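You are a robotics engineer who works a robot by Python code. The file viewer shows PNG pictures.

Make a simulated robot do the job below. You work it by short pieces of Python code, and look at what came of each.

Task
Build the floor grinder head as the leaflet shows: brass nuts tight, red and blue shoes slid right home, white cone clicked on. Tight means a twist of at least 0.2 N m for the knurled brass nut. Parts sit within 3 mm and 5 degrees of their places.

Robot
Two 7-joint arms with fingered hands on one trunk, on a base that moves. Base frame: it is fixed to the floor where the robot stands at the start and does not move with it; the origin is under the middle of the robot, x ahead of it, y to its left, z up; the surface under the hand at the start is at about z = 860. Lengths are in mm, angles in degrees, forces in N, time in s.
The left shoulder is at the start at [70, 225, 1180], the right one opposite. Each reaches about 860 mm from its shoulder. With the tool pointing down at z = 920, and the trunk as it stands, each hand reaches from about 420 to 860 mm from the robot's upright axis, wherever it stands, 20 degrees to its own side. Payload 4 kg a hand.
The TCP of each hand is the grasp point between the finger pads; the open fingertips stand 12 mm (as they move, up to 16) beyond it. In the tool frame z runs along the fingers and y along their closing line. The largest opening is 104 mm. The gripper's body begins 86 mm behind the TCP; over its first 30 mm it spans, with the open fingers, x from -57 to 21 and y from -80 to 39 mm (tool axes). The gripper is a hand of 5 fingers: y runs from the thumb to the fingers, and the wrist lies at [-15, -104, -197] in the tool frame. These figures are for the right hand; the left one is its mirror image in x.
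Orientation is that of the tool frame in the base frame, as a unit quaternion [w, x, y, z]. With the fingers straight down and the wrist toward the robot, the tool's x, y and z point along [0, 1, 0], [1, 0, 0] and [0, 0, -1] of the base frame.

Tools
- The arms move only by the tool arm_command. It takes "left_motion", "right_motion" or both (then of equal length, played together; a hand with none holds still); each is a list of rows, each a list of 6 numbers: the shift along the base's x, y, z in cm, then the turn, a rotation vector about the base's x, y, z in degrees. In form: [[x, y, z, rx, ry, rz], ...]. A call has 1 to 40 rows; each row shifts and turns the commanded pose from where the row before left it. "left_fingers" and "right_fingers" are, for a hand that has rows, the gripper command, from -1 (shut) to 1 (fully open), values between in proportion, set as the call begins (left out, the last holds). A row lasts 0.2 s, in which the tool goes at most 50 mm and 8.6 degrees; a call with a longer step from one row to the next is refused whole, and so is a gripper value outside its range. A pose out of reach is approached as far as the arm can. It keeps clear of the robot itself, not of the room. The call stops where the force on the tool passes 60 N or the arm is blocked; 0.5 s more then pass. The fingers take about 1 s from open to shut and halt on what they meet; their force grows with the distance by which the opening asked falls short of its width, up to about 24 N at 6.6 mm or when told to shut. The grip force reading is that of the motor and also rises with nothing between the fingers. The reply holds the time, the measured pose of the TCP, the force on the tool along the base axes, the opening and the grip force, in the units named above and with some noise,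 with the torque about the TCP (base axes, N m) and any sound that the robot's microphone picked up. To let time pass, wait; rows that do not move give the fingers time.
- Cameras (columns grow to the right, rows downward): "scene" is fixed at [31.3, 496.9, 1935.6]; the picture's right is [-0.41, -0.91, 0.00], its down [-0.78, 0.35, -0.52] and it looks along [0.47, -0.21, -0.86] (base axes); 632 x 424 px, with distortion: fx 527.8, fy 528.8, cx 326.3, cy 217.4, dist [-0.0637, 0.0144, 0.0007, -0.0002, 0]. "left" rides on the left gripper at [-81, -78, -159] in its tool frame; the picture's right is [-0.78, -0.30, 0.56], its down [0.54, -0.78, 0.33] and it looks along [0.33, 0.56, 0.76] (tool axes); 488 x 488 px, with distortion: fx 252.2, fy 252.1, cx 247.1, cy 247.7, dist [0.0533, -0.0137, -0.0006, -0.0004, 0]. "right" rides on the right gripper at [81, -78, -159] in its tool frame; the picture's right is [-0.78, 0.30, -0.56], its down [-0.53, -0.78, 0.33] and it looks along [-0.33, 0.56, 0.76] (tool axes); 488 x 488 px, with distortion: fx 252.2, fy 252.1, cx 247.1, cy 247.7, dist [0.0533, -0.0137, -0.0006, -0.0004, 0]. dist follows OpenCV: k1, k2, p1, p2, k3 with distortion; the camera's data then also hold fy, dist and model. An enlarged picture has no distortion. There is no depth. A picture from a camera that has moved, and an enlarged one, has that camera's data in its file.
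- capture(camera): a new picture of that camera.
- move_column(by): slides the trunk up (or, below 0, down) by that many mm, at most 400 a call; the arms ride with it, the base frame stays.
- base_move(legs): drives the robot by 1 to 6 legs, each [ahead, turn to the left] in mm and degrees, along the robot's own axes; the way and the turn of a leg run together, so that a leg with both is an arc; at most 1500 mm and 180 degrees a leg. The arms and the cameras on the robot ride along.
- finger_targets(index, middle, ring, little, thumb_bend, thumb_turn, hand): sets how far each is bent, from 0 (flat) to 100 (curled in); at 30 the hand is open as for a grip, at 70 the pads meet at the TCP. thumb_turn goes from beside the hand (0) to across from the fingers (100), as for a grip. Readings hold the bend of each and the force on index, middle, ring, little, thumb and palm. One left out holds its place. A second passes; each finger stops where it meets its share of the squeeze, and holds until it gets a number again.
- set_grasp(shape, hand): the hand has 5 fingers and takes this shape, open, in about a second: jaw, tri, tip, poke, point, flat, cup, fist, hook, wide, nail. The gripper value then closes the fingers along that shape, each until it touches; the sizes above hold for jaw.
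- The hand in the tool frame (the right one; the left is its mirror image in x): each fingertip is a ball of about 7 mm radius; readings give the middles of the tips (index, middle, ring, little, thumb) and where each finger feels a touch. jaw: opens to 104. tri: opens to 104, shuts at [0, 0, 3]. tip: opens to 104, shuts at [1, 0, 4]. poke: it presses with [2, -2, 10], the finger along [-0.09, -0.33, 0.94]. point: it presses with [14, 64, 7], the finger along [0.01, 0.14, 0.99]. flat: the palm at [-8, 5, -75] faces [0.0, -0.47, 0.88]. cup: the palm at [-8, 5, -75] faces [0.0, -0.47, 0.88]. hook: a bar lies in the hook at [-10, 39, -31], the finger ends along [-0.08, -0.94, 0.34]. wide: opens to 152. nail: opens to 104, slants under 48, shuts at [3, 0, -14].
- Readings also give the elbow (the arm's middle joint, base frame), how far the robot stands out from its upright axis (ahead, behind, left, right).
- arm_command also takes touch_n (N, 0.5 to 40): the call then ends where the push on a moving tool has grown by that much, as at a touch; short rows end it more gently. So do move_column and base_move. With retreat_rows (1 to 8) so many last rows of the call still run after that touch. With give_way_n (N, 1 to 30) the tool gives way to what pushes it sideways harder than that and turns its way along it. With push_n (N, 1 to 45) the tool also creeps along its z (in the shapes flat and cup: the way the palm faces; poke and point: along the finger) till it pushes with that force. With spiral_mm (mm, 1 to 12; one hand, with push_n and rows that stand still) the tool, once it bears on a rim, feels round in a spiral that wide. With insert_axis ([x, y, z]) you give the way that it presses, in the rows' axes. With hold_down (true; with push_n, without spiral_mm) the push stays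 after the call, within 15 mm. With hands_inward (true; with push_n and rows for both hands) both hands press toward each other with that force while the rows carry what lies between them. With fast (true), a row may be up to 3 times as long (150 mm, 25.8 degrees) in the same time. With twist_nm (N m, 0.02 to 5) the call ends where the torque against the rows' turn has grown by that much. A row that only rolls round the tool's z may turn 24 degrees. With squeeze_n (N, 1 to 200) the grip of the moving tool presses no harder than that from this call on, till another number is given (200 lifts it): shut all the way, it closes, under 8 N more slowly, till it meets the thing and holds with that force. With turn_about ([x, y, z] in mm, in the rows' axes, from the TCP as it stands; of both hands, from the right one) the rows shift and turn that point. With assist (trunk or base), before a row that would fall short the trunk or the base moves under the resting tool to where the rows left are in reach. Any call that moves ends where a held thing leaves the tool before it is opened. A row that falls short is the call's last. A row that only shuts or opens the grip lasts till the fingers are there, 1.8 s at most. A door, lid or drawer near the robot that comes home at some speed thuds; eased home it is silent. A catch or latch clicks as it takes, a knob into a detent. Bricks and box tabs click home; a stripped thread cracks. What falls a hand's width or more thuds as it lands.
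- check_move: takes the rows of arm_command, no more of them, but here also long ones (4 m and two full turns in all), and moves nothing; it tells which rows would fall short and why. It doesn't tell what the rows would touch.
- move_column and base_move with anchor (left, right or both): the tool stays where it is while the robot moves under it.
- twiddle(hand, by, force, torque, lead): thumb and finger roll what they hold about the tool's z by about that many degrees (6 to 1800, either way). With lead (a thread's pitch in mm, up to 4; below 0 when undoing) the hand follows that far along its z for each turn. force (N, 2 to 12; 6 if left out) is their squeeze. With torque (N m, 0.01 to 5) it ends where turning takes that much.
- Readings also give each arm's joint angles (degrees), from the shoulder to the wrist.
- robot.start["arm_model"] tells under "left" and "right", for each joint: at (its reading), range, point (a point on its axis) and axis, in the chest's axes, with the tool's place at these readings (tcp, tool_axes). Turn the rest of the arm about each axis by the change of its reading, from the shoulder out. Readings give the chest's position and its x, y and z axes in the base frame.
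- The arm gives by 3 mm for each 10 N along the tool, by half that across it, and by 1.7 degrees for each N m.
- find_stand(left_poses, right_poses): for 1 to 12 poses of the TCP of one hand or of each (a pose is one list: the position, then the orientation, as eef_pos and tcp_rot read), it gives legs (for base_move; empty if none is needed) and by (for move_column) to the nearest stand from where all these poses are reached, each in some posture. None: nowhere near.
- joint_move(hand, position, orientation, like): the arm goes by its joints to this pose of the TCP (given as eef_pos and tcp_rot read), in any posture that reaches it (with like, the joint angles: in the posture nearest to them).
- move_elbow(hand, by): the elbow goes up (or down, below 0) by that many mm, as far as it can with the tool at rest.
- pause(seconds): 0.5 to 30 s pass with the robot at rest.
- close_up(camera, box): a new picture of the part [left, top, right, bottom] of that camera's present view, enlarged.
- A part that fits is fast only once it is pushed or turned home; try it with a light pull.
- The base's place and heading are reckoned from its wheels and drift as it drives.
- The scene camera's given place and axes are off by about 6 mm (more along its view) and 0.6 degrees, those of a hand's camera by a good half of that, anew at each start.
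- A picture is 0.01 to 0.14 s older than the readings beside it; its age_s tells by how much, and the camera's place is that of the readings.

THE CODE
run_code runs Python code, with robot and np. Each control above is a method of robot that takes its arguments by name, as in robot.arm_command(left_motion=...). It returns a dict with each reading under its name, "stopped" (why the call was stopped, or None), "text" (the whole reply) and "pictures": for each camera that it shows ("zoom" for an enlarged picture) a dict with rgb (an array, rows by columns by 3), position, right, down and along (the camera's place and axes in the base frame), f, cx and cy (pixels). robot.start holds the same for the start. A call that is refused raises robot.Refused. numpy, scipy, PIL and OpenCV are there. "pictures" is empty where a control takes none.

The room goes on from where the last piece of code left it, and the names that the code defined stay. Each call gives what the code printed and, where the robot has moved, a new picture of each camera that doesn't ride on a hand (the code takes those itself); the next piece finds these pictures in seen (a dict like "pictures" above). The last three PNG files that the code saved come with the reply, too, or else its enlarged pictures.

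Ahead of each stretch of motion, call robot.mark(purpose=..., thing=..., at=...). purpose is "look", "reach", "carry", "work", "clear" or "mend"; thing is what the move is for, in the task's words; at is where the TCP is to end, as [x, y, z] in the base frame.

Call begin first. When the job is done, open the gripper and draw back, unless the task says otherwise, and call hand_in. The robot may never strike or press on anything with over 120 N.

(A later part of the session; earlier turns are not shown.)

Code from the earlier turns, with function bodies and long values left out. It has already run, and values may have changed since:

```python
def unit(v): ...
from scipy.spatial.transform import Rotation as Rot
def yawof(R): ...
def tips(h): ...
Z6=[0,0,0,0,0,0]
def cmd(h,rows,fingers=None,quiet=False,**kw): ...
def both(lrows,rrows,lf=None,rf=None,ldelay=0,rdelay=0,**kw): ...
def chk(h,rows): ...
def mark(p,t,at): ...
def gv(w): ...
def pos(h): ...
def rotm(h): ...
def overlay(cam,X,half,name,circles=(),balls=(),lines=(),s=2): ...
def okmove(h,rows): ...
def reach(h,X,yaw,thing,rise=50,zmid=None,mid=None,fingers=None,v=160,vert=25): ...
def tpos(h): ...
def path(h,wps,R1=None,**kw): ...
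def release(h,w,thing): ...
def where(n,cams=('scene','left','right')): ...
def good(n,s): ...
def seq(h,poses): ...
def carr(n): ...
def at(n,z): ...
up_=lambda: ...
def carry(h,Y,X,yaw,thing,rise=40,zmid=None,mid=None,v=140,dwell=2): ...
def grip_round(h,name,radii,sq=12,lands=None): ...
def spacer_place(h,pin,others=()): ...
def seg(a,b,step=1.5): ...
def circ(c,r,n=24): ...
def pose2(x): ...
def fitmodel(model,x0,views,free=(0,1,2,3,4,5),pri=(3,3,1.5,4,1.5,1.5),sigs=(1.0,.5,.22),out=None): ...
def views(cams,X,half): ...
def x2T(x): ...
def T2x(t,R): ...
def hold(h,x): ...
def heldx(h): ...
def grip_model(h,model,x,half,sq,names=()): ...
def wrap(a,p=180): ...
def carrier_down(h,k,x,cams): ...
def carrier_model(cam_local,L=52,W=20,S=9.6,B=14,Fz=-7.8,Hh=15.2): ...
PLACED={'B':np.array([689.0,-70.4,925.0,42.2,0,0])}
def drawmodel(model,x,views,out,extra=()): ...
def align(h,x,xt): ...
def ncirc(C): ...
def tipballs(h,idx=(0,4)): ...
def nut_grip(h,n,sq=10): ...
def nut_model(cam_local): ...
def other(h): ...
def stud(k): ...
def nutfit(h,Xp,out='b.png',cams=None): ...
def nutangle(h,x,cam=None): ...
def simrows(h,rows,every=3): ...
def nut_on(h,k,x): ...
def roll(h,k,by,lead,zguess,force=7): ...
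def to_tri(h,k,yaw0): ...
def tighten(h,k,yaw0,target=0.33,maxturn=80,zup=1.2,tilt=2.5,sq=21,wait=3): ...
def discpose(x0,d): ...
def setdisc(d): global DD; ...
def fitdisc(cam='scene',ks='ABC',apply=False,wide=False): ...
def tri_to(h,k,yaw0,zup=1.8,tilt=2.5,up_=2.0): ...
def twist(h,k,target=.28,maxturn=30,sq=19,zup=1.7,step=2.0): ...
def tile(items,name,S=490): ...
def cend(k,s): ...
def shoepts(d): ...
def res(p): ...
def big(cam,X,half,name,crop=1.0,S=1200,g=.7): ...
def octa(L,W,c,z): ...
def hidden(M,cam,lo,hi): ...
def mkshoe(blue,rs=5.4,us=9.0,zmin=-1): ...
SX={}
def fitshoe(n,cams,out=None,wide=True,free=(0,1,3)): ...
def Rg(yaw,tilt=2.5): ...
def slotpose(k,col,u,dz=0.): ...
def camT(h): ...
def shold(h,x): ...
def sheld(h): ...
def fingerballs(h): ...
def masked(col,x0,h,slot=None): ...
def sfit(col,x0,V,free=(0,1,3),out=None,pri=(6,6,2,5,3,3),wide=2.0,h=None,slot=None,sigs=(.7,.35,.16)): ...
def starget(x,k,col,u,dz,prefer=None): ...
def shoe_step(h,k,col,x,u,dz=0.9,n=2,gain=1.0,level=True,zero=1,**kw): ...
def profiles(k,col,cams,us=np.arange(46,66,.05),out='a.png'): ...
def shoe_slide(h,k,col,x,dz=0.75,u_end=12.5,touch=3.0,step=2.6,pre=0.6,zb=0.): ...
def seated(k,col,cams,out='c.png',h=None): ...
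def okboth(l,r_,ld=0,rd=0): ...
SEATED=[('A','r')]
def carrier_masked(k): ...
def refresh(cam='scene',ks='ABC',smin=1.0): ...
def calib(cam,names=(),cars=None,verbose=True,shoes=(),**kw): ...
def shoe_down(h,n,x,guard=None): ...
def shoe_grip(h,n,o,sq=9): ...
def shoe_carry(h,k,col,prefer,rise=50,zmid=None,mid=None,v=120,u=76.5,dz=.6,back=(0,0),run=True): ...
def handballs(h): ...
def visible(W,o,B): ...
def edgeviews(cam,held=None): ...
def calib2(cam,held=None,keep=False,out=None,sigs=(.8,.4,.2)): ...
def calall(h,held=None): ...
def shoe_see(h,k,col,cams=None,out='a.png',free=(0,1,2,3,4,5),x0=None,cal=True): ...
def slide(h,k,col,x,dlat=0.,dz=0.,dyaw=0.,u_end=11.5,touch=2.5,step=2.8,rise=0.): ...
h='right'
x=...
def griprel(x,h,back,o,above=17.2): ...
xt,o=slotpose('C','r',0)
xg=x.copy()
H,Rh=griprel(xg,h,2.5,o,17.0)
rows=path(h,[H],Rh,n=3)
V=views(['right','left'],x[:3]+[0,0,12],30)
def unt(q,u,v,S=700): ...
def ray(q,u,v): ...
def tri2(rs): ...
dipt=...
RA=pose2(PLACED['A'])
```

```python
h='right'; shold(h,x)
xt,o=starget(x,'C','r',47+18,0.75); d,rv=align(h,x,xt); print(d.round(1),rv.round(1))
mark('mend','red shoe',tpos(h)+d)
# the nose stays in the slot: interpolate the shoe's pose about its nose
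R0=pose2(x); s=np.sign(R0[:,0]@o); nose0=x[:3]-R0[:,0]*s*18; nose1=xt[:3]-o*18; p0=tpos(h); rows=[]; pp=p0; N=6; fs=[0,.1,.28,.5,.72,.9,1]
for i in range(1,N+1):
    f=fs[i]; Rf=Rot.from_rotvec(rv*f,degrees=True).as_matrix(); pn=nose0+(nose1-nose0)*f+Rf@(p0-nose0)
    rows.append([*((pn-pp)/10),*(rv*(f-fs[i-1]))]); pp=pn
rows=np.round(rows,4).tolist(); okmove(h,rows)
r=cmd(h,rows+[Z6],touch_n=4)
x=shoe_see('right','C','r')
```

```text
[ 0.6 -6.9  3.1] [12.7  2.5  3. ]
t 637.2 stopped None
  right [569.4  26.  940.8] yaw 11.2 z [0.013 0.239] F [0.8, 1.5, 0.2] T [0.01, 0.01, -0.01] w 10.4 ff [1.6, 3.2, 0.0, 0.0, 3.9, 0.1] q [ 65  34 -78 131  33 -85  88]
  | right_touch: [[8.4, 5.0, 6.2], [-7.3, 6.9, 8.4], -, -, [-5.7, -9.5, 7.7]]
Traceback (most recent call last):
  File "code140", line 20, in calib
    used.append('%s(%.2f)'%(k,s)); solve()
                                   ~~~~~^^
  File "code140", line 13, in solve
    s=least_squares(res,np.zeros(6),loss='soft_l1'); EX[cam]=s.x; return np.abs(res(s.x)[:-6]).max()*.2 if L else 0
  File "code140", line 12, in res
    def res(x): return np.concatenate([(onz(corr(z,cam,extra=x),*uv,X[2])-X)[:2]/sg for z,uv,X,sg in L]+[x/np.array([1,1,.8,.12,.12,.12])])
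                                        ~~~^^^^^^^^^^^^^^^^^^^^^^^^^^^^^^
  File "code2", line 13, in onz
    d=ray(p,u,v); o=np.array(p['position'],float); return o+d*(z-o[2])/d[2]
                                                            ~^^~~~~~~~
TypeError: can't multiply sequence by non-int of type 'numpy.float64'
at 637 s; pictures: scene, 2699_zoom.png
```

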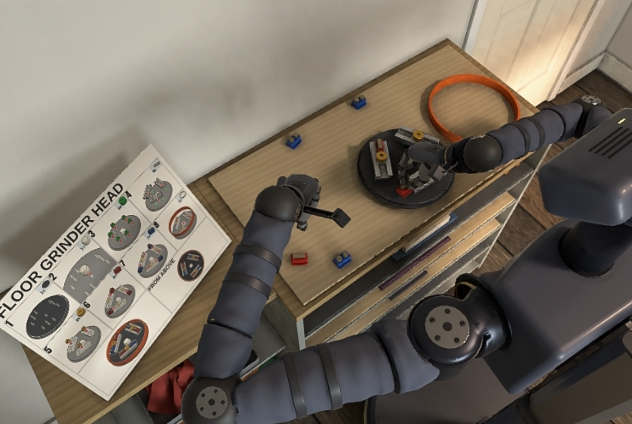

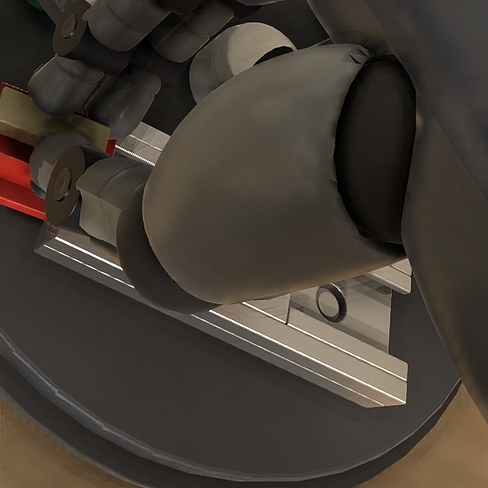

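```python
import linecache
src=''.join(linecache.getlines('code2')); i=src.index('def ray'); j=src.index('def onz'); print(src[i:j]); 
ray2=ray; exec(src[i:j])
xp=x.copy()
calall('right',sheld('right'))
best=None
for f in (0,.33,.66,1):
    x0=sheld('right')*f+xp*(1-f); V=views(['right','left'],x0[:3]+[0,0,12],30)
    xx,s=sfit('r',x0,V,h='right',slot='C',free=(0,1,2,3,4,5),wide=1.5,pri=(3,3,2,3,4,1.5),sigs=(.9,.5,.3,.16)); print(f,xx.round(1),round(s,2))
    if best is None or s>best[1]: best=(xx,s)
x=shoe_see('right','C','r',x0=best[0],cal=False)
big('left',slotpose('C','r',60,3)[0][:3],30,'b.png')
```

```text
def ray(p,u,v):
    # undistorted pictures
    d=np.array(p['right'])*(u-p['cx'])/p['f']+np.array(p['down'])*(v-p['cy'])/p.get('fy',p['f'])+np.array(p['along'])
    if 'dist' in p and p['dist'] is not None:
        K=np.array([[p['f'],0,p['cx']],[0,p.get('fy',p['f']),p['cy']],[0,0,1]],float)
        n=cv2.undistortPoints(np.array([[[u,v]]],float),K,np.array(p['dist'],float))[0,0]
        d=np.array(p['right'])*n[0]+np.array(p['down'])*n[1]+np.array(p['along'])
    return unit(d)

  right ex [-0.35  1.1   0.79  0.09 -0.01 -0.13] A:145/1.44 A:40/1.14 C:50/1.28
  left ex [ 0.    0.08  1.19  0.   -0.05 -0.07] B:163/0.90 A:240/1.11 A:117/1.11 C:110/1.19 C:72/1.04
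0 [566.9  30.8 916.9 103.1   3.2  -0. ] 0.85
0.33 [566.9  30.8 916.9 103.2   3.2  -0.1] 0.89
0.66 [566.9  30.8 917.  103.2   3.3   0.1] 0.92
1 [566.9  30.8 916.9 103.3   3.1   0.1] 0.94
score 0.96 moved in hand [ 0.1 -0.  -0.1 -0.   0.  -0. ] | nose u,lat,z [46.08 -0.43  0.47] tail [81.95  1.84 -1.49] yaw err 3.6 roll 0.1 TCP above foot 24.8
at 637 s; pictures: a.png, b.png
```

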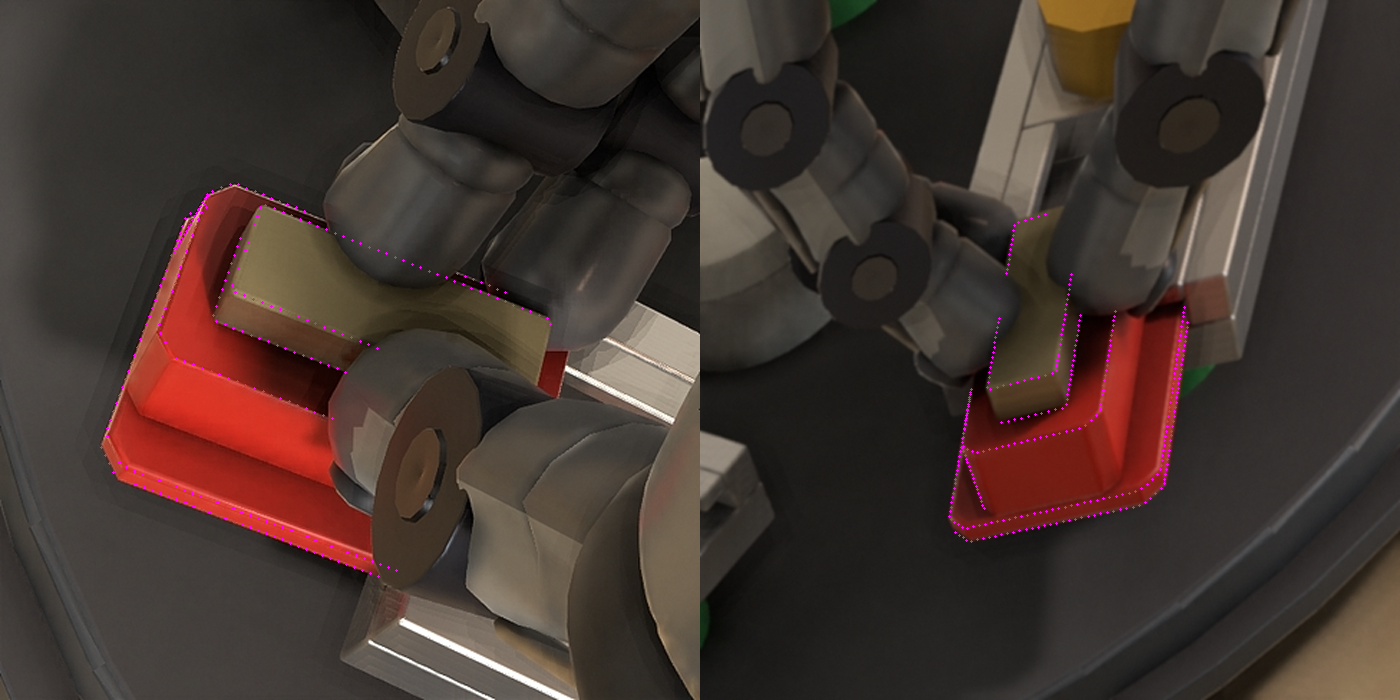

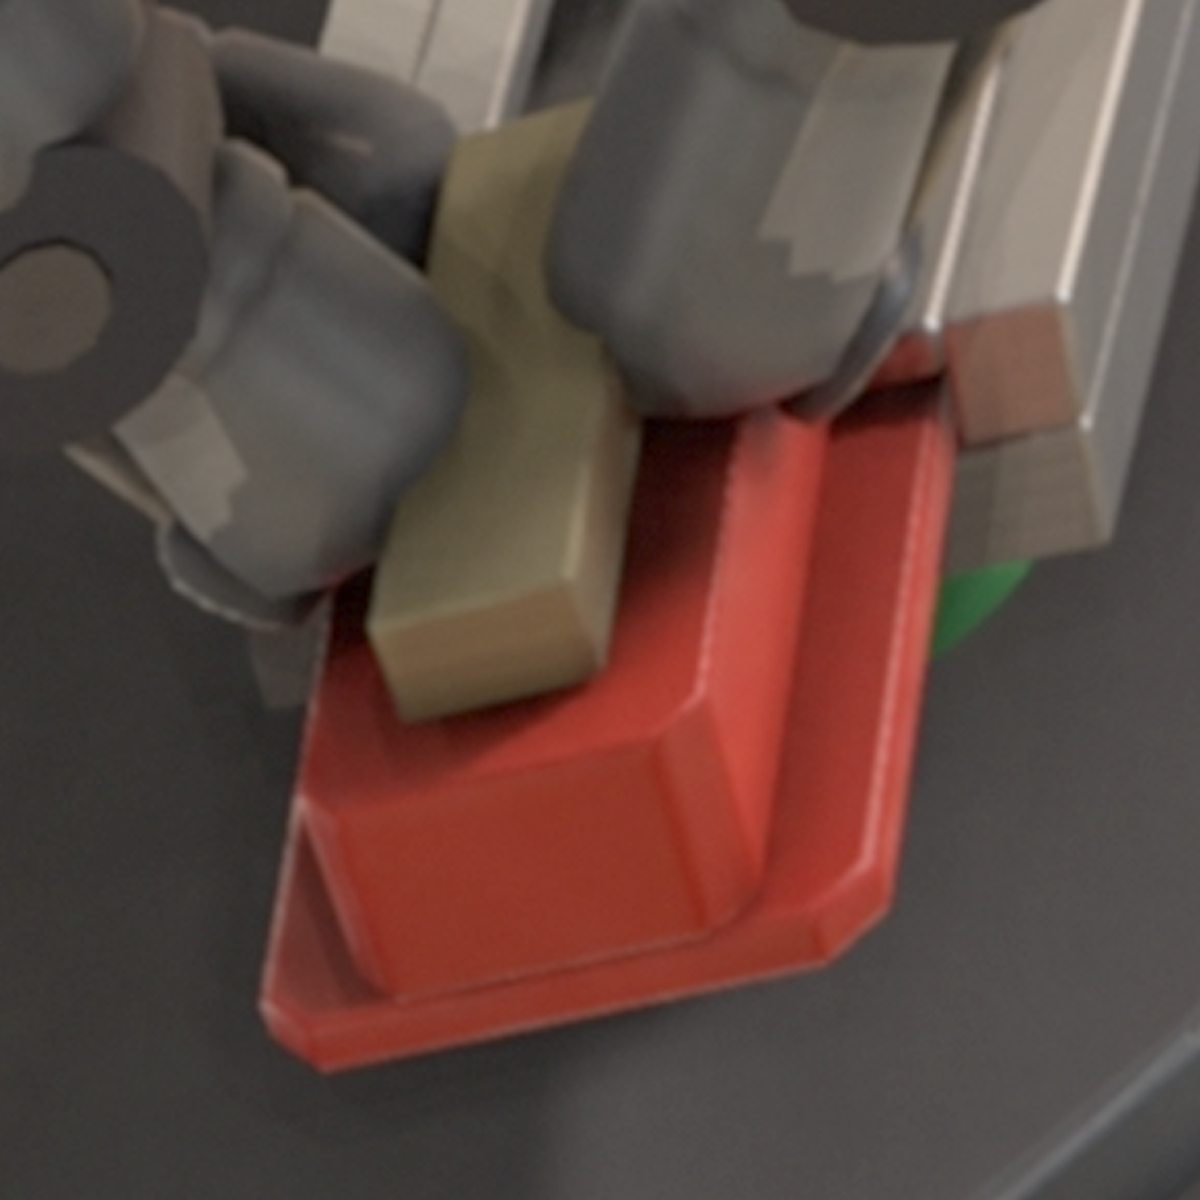

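```python
shold(h,x)
r=slide('right','C','r',x,dlat=-.7,dz=.4,dyaw=-2.2,u_end=11.,touch=3.5)
def shoe_find(h,k,col,x0,out='a.png'):
    calall(h,x0); V=views([h,other(h)],x0[:3]+[0,0,12],32); best=None; xt,o=starget(x0,k,col,0,.5)
    u=(x0[:3]-xt[:3])@o
    for du in (0,2,4,6,9):
        xs=xt.copy(); xs[:3]+=o*max(32,u+du)
        xx,s=sfit(col,xs,V,h=h,slot=k,free=(0,1,2,3,4),wide=0,pri=(3,3,1,2,2,1.5),sigs=(.7,.4,.18))
        if best is None or s>best[1]: best=(xx,s)
    return shoe_see(h,k,col,x0=best[0],cal=False,out=out)
x=shoe_find('right','C','r',sheld(h))
```

```text
17 rows
t 639.8 stopped stopped in row 10 (right hand): the force on the tool changed by as much as was asked; the commanded pose now lies on the row's line, as far along as the tool got
  right [573.5  11.4 941.8] yaw 8.9 z [0.022 0.239] F [1.0, -0.2, 0.9] T [-0.02, -0.01, 0.02] w 10.4 ff [1.8, 3.7, 0.0, 0.1, 4.0, 0.1] q [ 64  36 -77 132  33 -86  88]
  | right_touch: [[9.0, 5.9, 7.3], [-7.1, 7.9, 9.1], -, -, [-4.0, -8.2, 8.0]]
  | stopped in row 10 (right hand): the force on the tool changed by as much as was asked; the commanded pose now lies on the row's line, as far along as the tool got
  right ex [-1.39  0.5   0.77  0.04  0.05 -0.08] A:232/1.42 A:52/1.14 C:84/1.32
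  left ex [ 0.67  0.19  1.28 -0.01  0.01 -0.09] B:41/0.38 B:184/0.92 A:240/1.10 A:117/1.10 C:107/1.14 C:102/1.08
score 0.96 moved in hand [ 0.2 -0.3 -0.1 -0.1  0.9 -0.1] | nose u,lat,z [31.41 -0.93  0.45] tail [67.37  0.74  0.19] yaw err 2.6 roll -0.1 TCP above foot 24.8
at 640 s; pictures: scene, a.png
```

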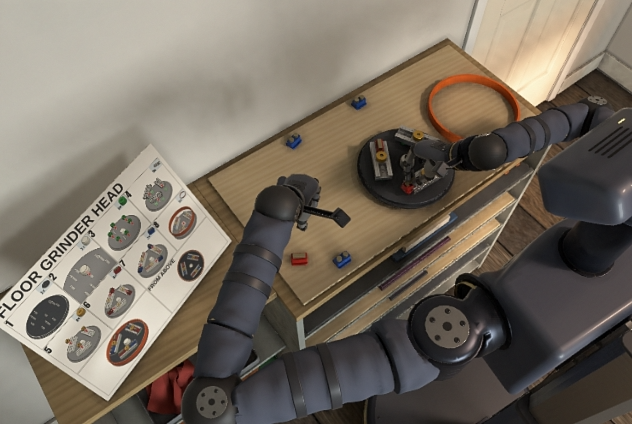

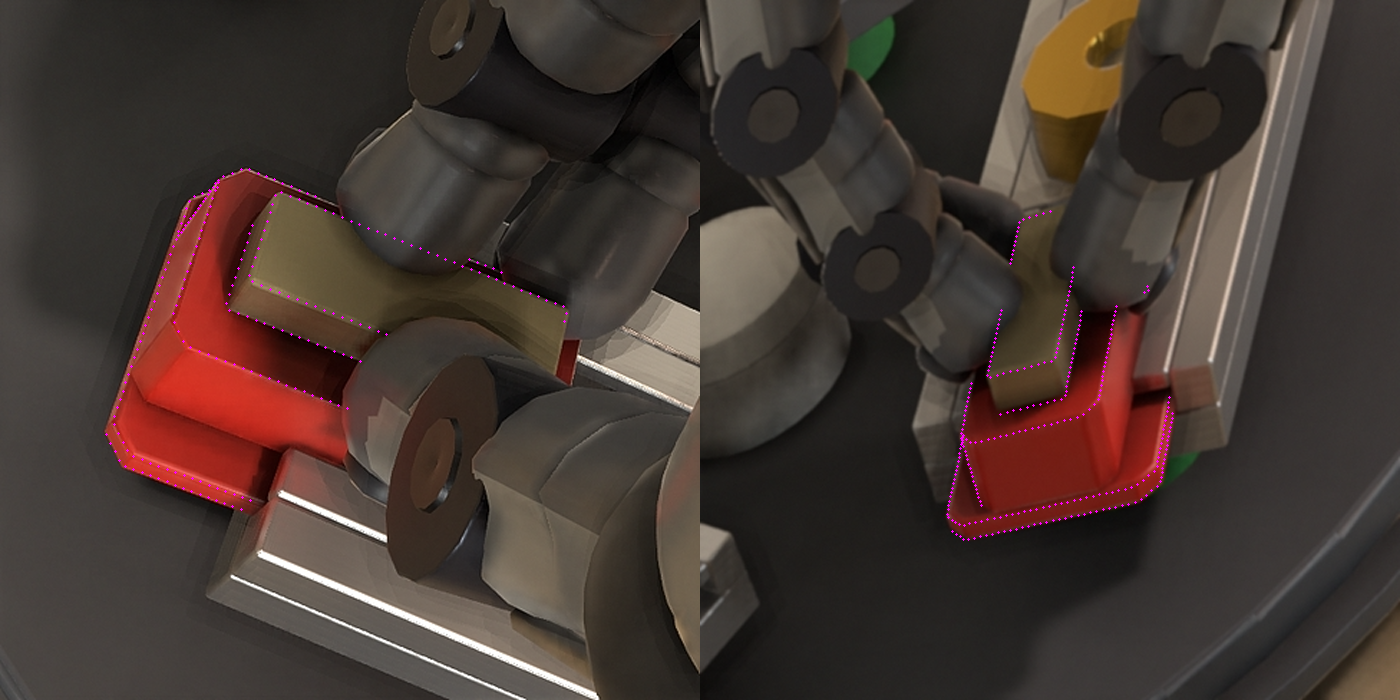

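```python
shold(h,x)
r=slide('right','C','r',x,dlat=.3,dz=.2,dyaw=-1.5,u_end=11.,touch=4)
x=shoe_find('right','C','r',sheld(h))
```

```text
12 rows
t 642.9 stopped stopped in row 12 (right hand): the force on the tool changed by as much as was asked; the commanded pose now lies on the row's line, as far along as the tool got
  right [574.7  -6.5 941. ] yaw 7.4 z [0.031 0.24 ] F [-0.4, 0.2, 0.5] T [0.0, -0.01, 0.0] w 10.4 ff [2.5, 3.0, 0.0, 0.1, 4.2, 0.0] q [ 63  40 -76 133  33 -86  88]
  | right_touch: [[8.4, 5.8, 7.3], [-6.1, 8.0, 9.1], -, -, [-4.0, -8.6, 8.9]]
  | stopped in row 12 (right hand): the force on the tool changed by as much as was asked; the commanded pose now lies on the row's line, as far along as the tool got
  right ex [-0.11  0.32  1.14  0.02 -0.02  0.04] A:240/1.40 A:118/1.20 C:126/1.43
  left ex [ 0.59 -0.15  1.97  0.08  0.02 -0.08] B:75/0.64 B:185/0.93 A:240/1.10 A:117/1.09 C:153/1.11 C:116/1.13
score 0.86 moved in hand [ 0.4 -0.3  0.1  0.   0.9 -0.9] | nose u,lat,z [14.03  0.22  1.49] tail [50.03  0.27  1.41] yaw err 0.1 roll -0.9 TCP above foot 23.4
at 643 s; pictures: scene, a.png
```

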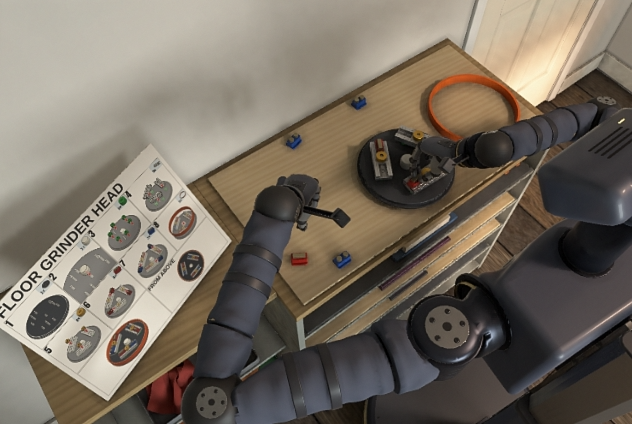

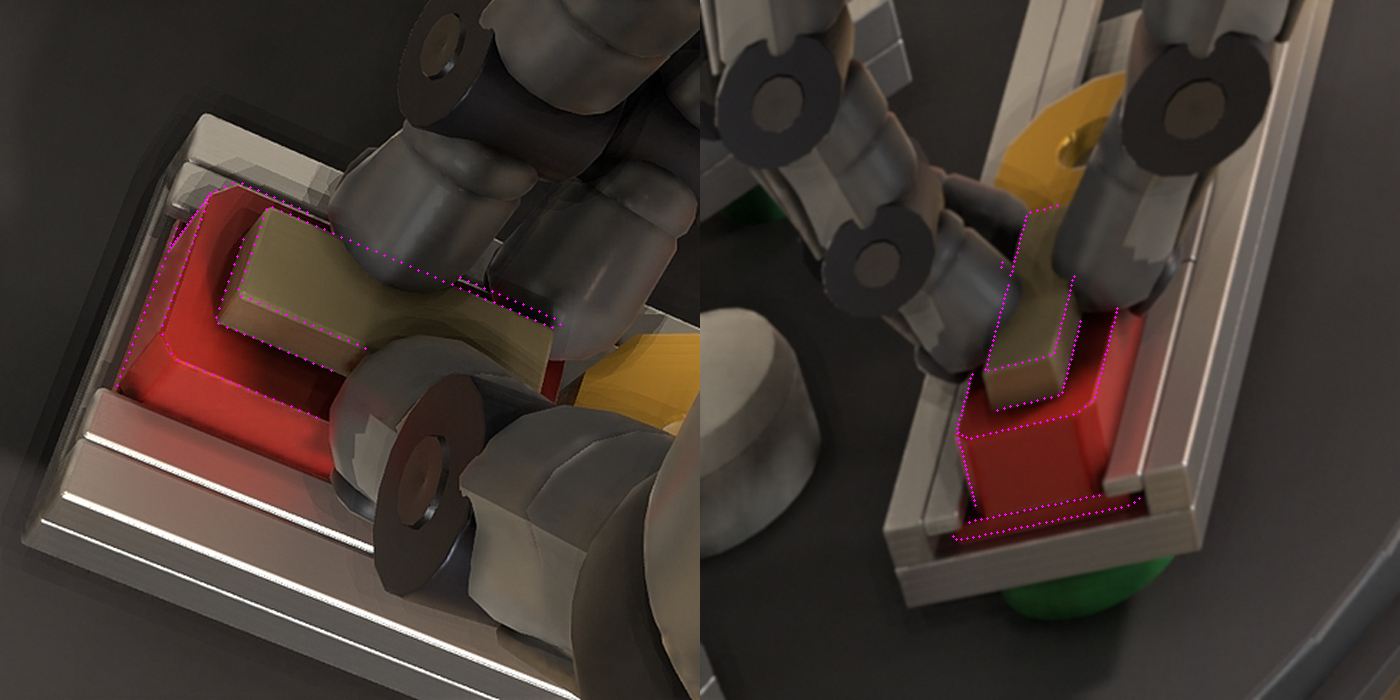

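```python
shold(h,x); xt,o=slotpose('C','r',0); mark('work','red shoe',tpos(h)+o*2)
r=cmd(h,[[*(o*.06).tolist(),0,0,0]]*5+[Z6]*2,touch_n=2.5)
x=shoe_find('right','C','r',x)
```

```text
t 644.2 stopped stopped in row 4 (right hand): the force on the tool changed by as much as was asked; the commanded pose now lies on the row's line, as far along as the tool got
  right [574.8  -6.2 941. ] yaw 7.4 z [0.031 0.24 ] F [0.6, 0.5, 1.2] T [0.05, 0.01, -0.04] w 10.0 ff [2.1, 3.2, 0.0, 0.1, 4.4, 0.1] q [ 63  40 -76 133  33 -86  88]
  | right_touch: [[9.0, 6.1, 8.2], [-6.6, 8.2, 9.4], -, -, [-4.1, -9.1, 8.2]]
  | stopped in row 4 (right hand): the force on the tool changed by as much as was asked; the commanded pose now lies on the row's line, as far along as the tool got
  right ex [-0.08  0.37  1.22  0.01 -0.    0.04] A:240/1.43 A:118/1.20 C:123/1.47
  left ex [ 0.18  0.05  1.88  0.07 -0.01 -0.07] B:75/0.67 B:185/0.92 A:240/1.12 A:117/1.09 C:148/1.14 C:118/1.14
score 0.87 moved in hand [ 0.4 -0.  -0.   0.3  0.3 -1. ] | nose u,lat,z [14.17 -0.12  1.38] tail [50.17  0.27  1.35] yaw err 0.6 roll -1.0 TCP above foot 23.6
at 644 s; pictures: scene, a.png
```

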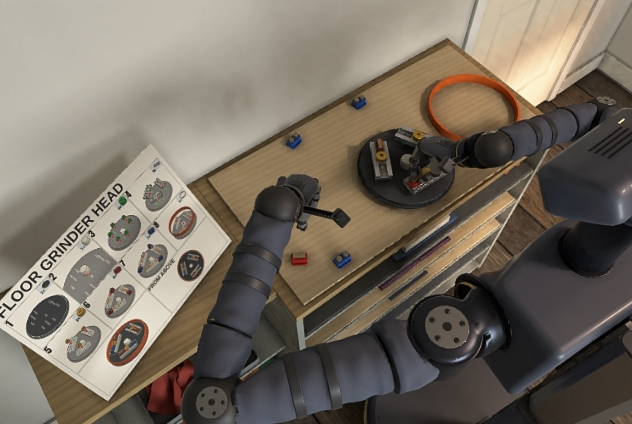

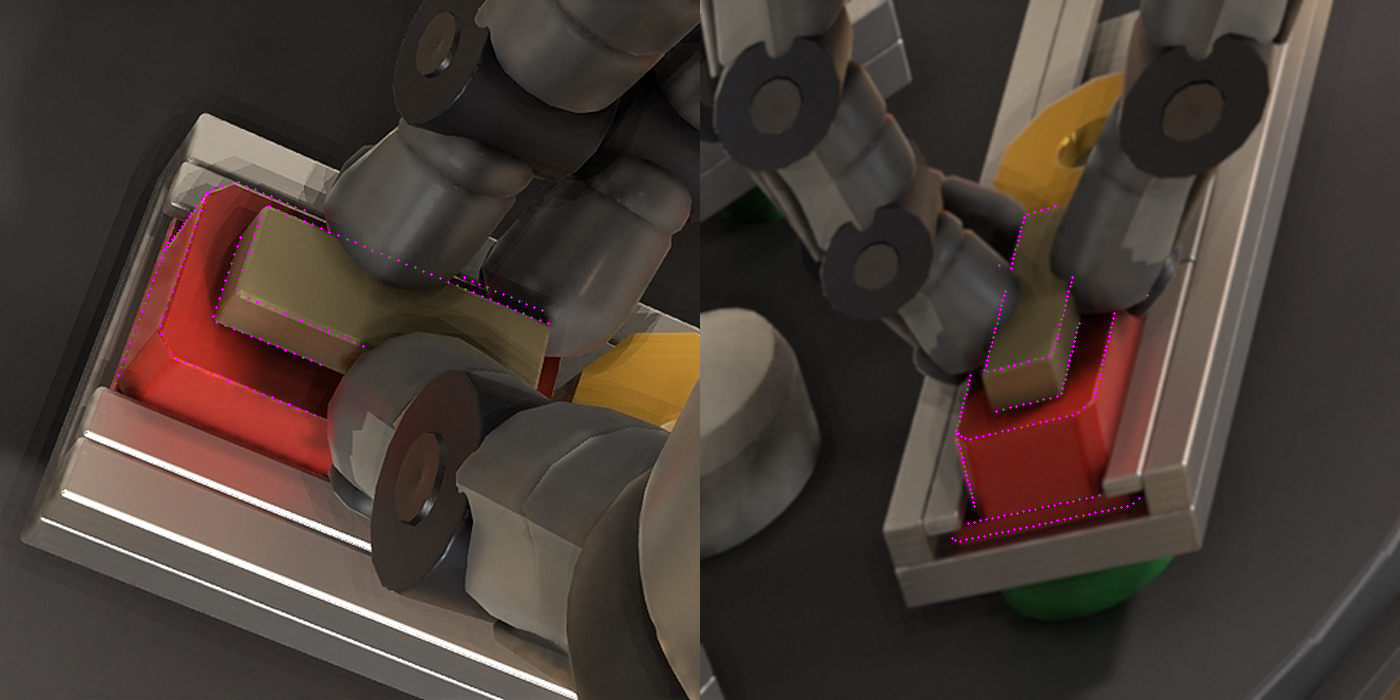

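```python
r=cmd(h,[[*(o*.1).tolist(),0,0,0]]*3+[Z6]*3)
x=shoe_find('right','C','r',x)
```

```text
t 645.4 stopped None
  right [575.1  -3.5 942.5] yaw 7.4 z [0.032 0.236] F [1.9, -1.6, 3.1] T [0.03, -0.02, -0.02] w 10.3 ff [2.1, 3.9, 0.1, 0.0, 4.6, 0.1] q [ 63  39 -76 133  33 -86  88]
  | left_mean force: [-0.3, 0.12, -0.01]
  | right_mean force: [1.63, -0.92, 2.67]
  | right_touch: [[9.0, 5.8, 7.8], [-8.0, 8.1, 9.8], -, -, [-3.6, -8.6, 8.4]]
  right ex [-0.61  0.25  0.09  0.14  0.04  0.03] A:240/1.39 A:118/1.19 C:121/1.45
  left ex [ 0.13 -0.04  1.36  0.01 -0.01 -0.02] B:64/0.70 B:184/0.92 A:240/1.08 A:117/1.10 C:145/1.11 C:113/1.16
score 0.92 moved in hand [-0.1 -0.1 -0.  -0.   0.1  0.4] | nose u,lat,z [17.   -0.23  0.78] tail [52.99  0.57  1.16] yaw err 1.3 roll 0.4 TCP above foot 24.2
at 645 s; pictures: scene, a.png
```

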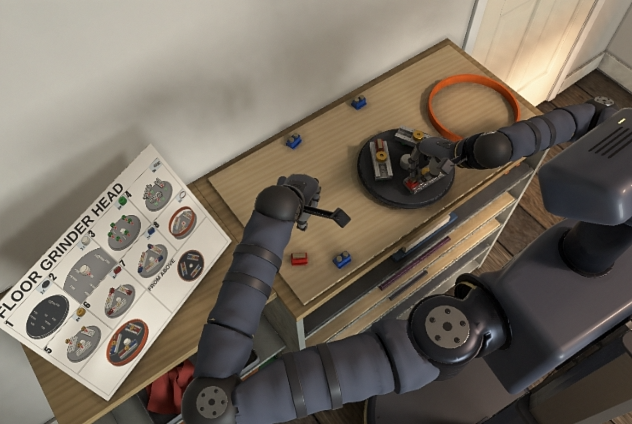

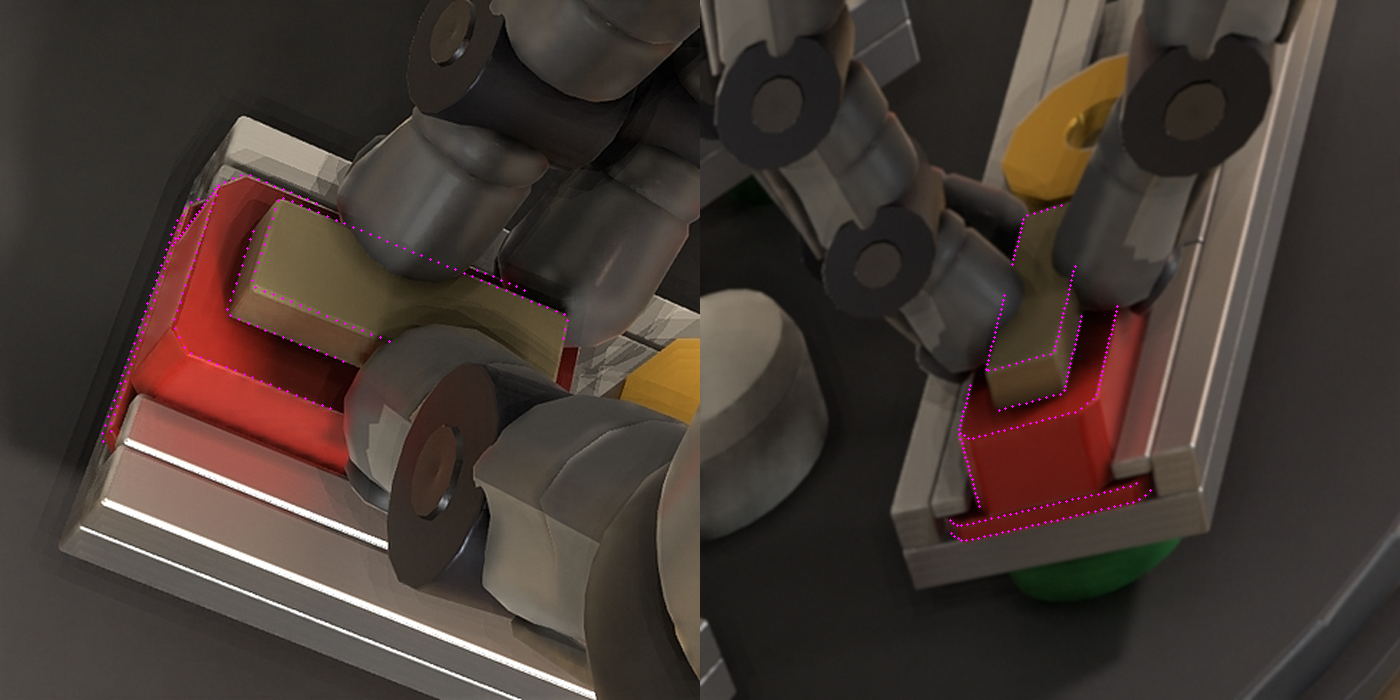

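```python
mark('work','red shoe',tpos(h)-o*3)
lat=np.cross([0,0,1],o)
r=cmd(h,[[*(-o*.1+[0,0,.012]+lat*0.005).tolist(),0,0,0]]*6,touch_n=6)
x=shoe_find('right','C','r',x-[*(o*3),0,0,0])
```

```text
t 646.8 stopped None
  right [575.2  -6.7 942.8] yaw 7.6 z [0.03 0.24] F [0.7, 3.1, 1.3] T [0.06, -0.02, 0.0] w 10.6 ff [2.7, 3.5, 0.0, 0.0, 3.6, 0.0] q [ 63  40 -76 133  33 -86  88]
  | right_touch: [[9.9, 6.7, 8.1], [-5.7, 8.7, 8.3], -, -, [-3.9, -9.3, 9.4]]
  right ex [-0.83  1.21 -0.1   0.02  0.06 -0.13] A:240/1.40 A:118/1.20 C:122/1.45
  left ex [ 0.07 -0.12  1.71  0.08 -0.04 -0.04] B:75/0.64 B:185/0.92 A:240/1.11 A:117/1.11 C:147/1.14 C:114/1.15
score 0.91 moved in hand [-0.8  0.5  2.4  0.4 -0.8 -1.1] | nose u,lat,z [14.89 -0.16  0.93] tail [50.88  0.29  1.6 ] yaw err 0.7 roll -1.1 TCP above foot 24.0
at 647 s; pictures: scene, a.png
```

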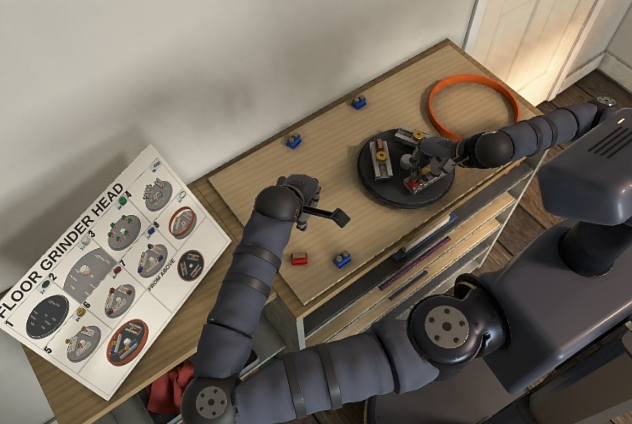

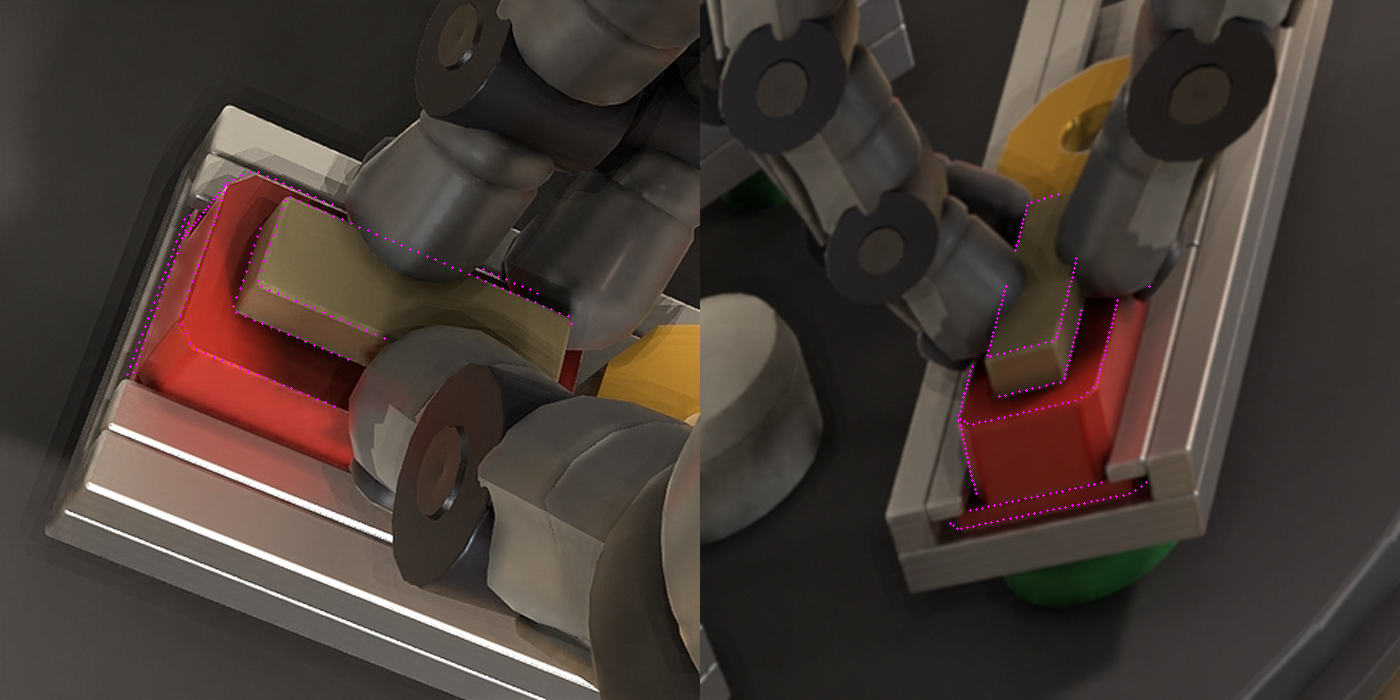

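```python
r=cmd(h,[[*(-o*.05).tolist(),0,0,0]]*7,touch_n=5)
x=shoe_find('right','C','r',x-[*(o*1),0,0,0]); 
for k in 'AB':
    V=views(['scene'],PLACED[k][:3],60); xc,s=fitmodel(carrier_masked(k),PLACED[k],V,free=(0,1,3),sigs=(1.,.5,.22),pri=(8,8,1,5,1,1)); print(k,(xc-PLACED[k])[[0,1,3]].round(2),round(s,2))
```

```text
t 648.7 stopped None
  right [576.7 -11.  944. ] yaw 7.5 z [0.03  0.239] F [1.7, 4.7, 1.7] T [0.04, -0.03, -0.01] w 10.6 ff [2.7, 3.7, 0.0, 0.0, 3.8, 0.0] q [ 63  41 -75 133  33 -85  88]
  | right_touch: [[8.2, 6.3, 8.3], [-6.0, 8.1, 8.7], -, -, [-3.3, -9.2, 7.5]]
  right ex [-1.66  1.04 -0.81  0.02  0.14  0.08] A:240/1.38 A:118/1.19 C:125/1.48
  left ex [ 0.17  0.2   1.98  0.07  0.01 -0.11] B:78/0.66 B:185/0.94 A:240/1.11 A:117/1.10 C:151/1.12 C:106/1.18
score 0.92 moved in hand [-0.7 -0.2  0.2  0.2  0.2  2. ] | nose u,lat,z [14.12  0.69  0.38] tail [50.12  0.94  0.93] yaw err 0.4 roll 2.0 TCP above foot 25.0
A [-0.3   0.04  0.01] 1.4
B [-0.05  0.08  0.13] 0.79
at 649 s; pictures: scene, a.png
```

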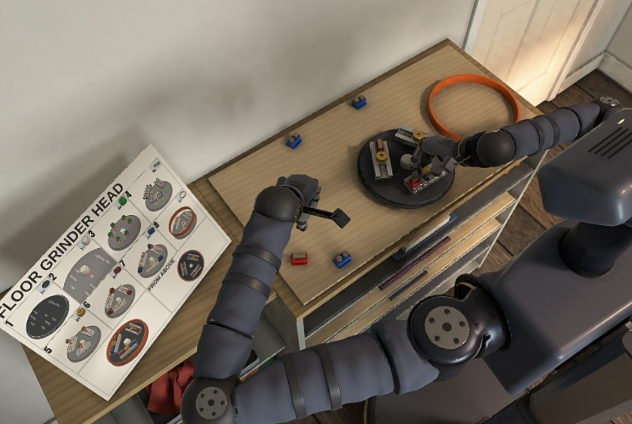

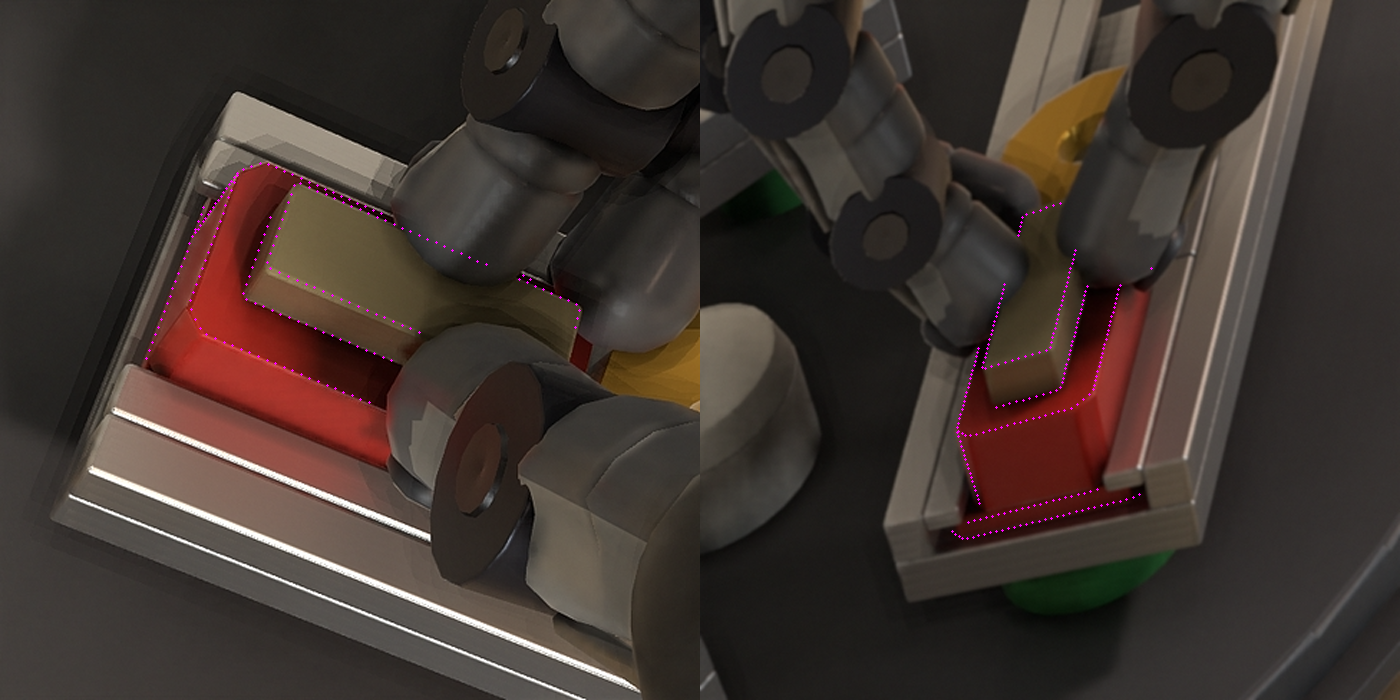

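```python
SEATED.append(('C','r'))
X=SX['r1'][:3]*[1,1,0]+[0,0,887]
lrows=path('left',[X+[0,0,30],X],Rg(-20.6),v=100); chk('left',lrows)
```

```text
check left every row is in reach
left fingertips at the last pose, as now bent (base frame): [[549.0, 300.0, 883.0], [555.0, 316.0, 883.0], [527.0, 344.0, 940.0], [528.0, 355.0, 947.0], [500.0, 327.0, 881.0]]
at 649 s; pictures: scene
```

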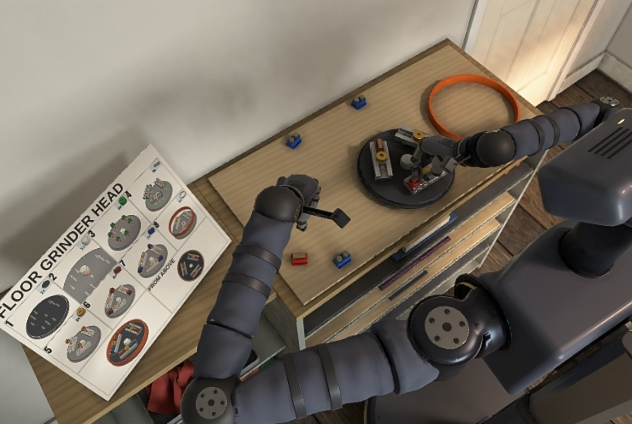

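```python
ZG=886.9
X=SX['r1'][:3]*[1,1,0]+[0,0,ZG+30]
lrows=path('left',[X+[0,0,25],X],Rg(-20.6),v=45,rfrac=(0,.8)); simrows('left',lrows+path('left',[pos('left')-[0,0,30]],v=100),4)
mark('clear','red shoe',pos('right')+[0,0,35])
r=cmd('right',[Z6],gv(30))
p0=pos('right'); rrows=path('right',[p0+[0,2,38],[630,-140,1005],[705,-310,995]],Rg(68),v=130,rfrac=(.12,.95)); okboth(lrows,rrows); print(len(lrows),len(rrows))
mark('reach','red shoe',X)
r=both(lrows+[Z6],rrows,lf=gv(33))
h='left'; refresh(); calall(h)
x,s=sfit('r',SX['r1'],views([h],SX['r1'][:3]+[0,0,12],26),h=h,out='a.png'); print(x.round(2),s)
seated('C','r',['scene','right'],out='b.png'); overlay('right',np.array([645,-60,920.]),130,'c.png')
```

```text
3 [ 88  85 -88 130  83 -51  11] elbow [ 200.  567. 1182.]
7 [ 83  87 -92 133  68 -46  25] elbow [ 187.  568. 1178.]
11 [ 79  86 -95 133  58 -44  33] elbow [ 192.  568. 1174.]
14 [ 75  84 -98 131  49 -39  38] elbow [ 201.  567. 1167.]
t 650.2 stopped None
  right [575.4 -10.3 941.5] yaw 7.5 z [0.027 0.237] F [0.3, 0.1, -0.4] T [-0.01, 0.0, 0.01] w 30.8 ff [0.1, 0.1, 0.0, 0.0, 0.0, 0.1] q [ 63  41 -75 134  33 -85  88]
  | left_mean force: [0.32, 0.14, -0.07]
  | right_mean force: [0.5, 0.76, 0.39]
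13 15
t 653.7 stopped None
  left [527.2 316.9 915.9] yaw -20.5 z [ 0.041 -0.019] F [0.2, -0.6, 0.9] T [0.02, 0.0, 0.01] w 32.7 ff [0.1, 0.0, 0.0, 0.0, 0.0, 0.1] q [ 76  85 -94 132  56 -43  34]
  right [ 703.8 -311.4  994.4] yaw 68.1 z [0.016 0.044] F [0.4, 0.7, -0.5] T [0.04, -0.01, 0.0] w 30.9 ff [0.0, 0.0, 0.1, 0.1, 0.1, 0.1] q [ 68  67 -60  83 111 -73 -53]
  refresh A scene [-0.25  0.03  0.01] 1.4 
  refresh B scene [-0.12 -0.07  0.1 ] 1.2 
  refresh C scene [-0.01 -0.24  0.01] 1.47 
left no carriers in view
  right ex [ 0.83 -2.08  1.19 -0.04  0.29 -0.02] B:233/1.31 B:154/1.30 A:169/1.05 A:118/0.77 C:120/0.99 C:240/1.16
[527.91 317.97 869.5   69.6    0.     0.  ] 0.8363309573856783
C r ['scene', 'right'] short of home -0.66 lat 0.02 yaw 0.1 score 0.99
at 654 s; pictures: scene, a.png, b.png, c.png
```

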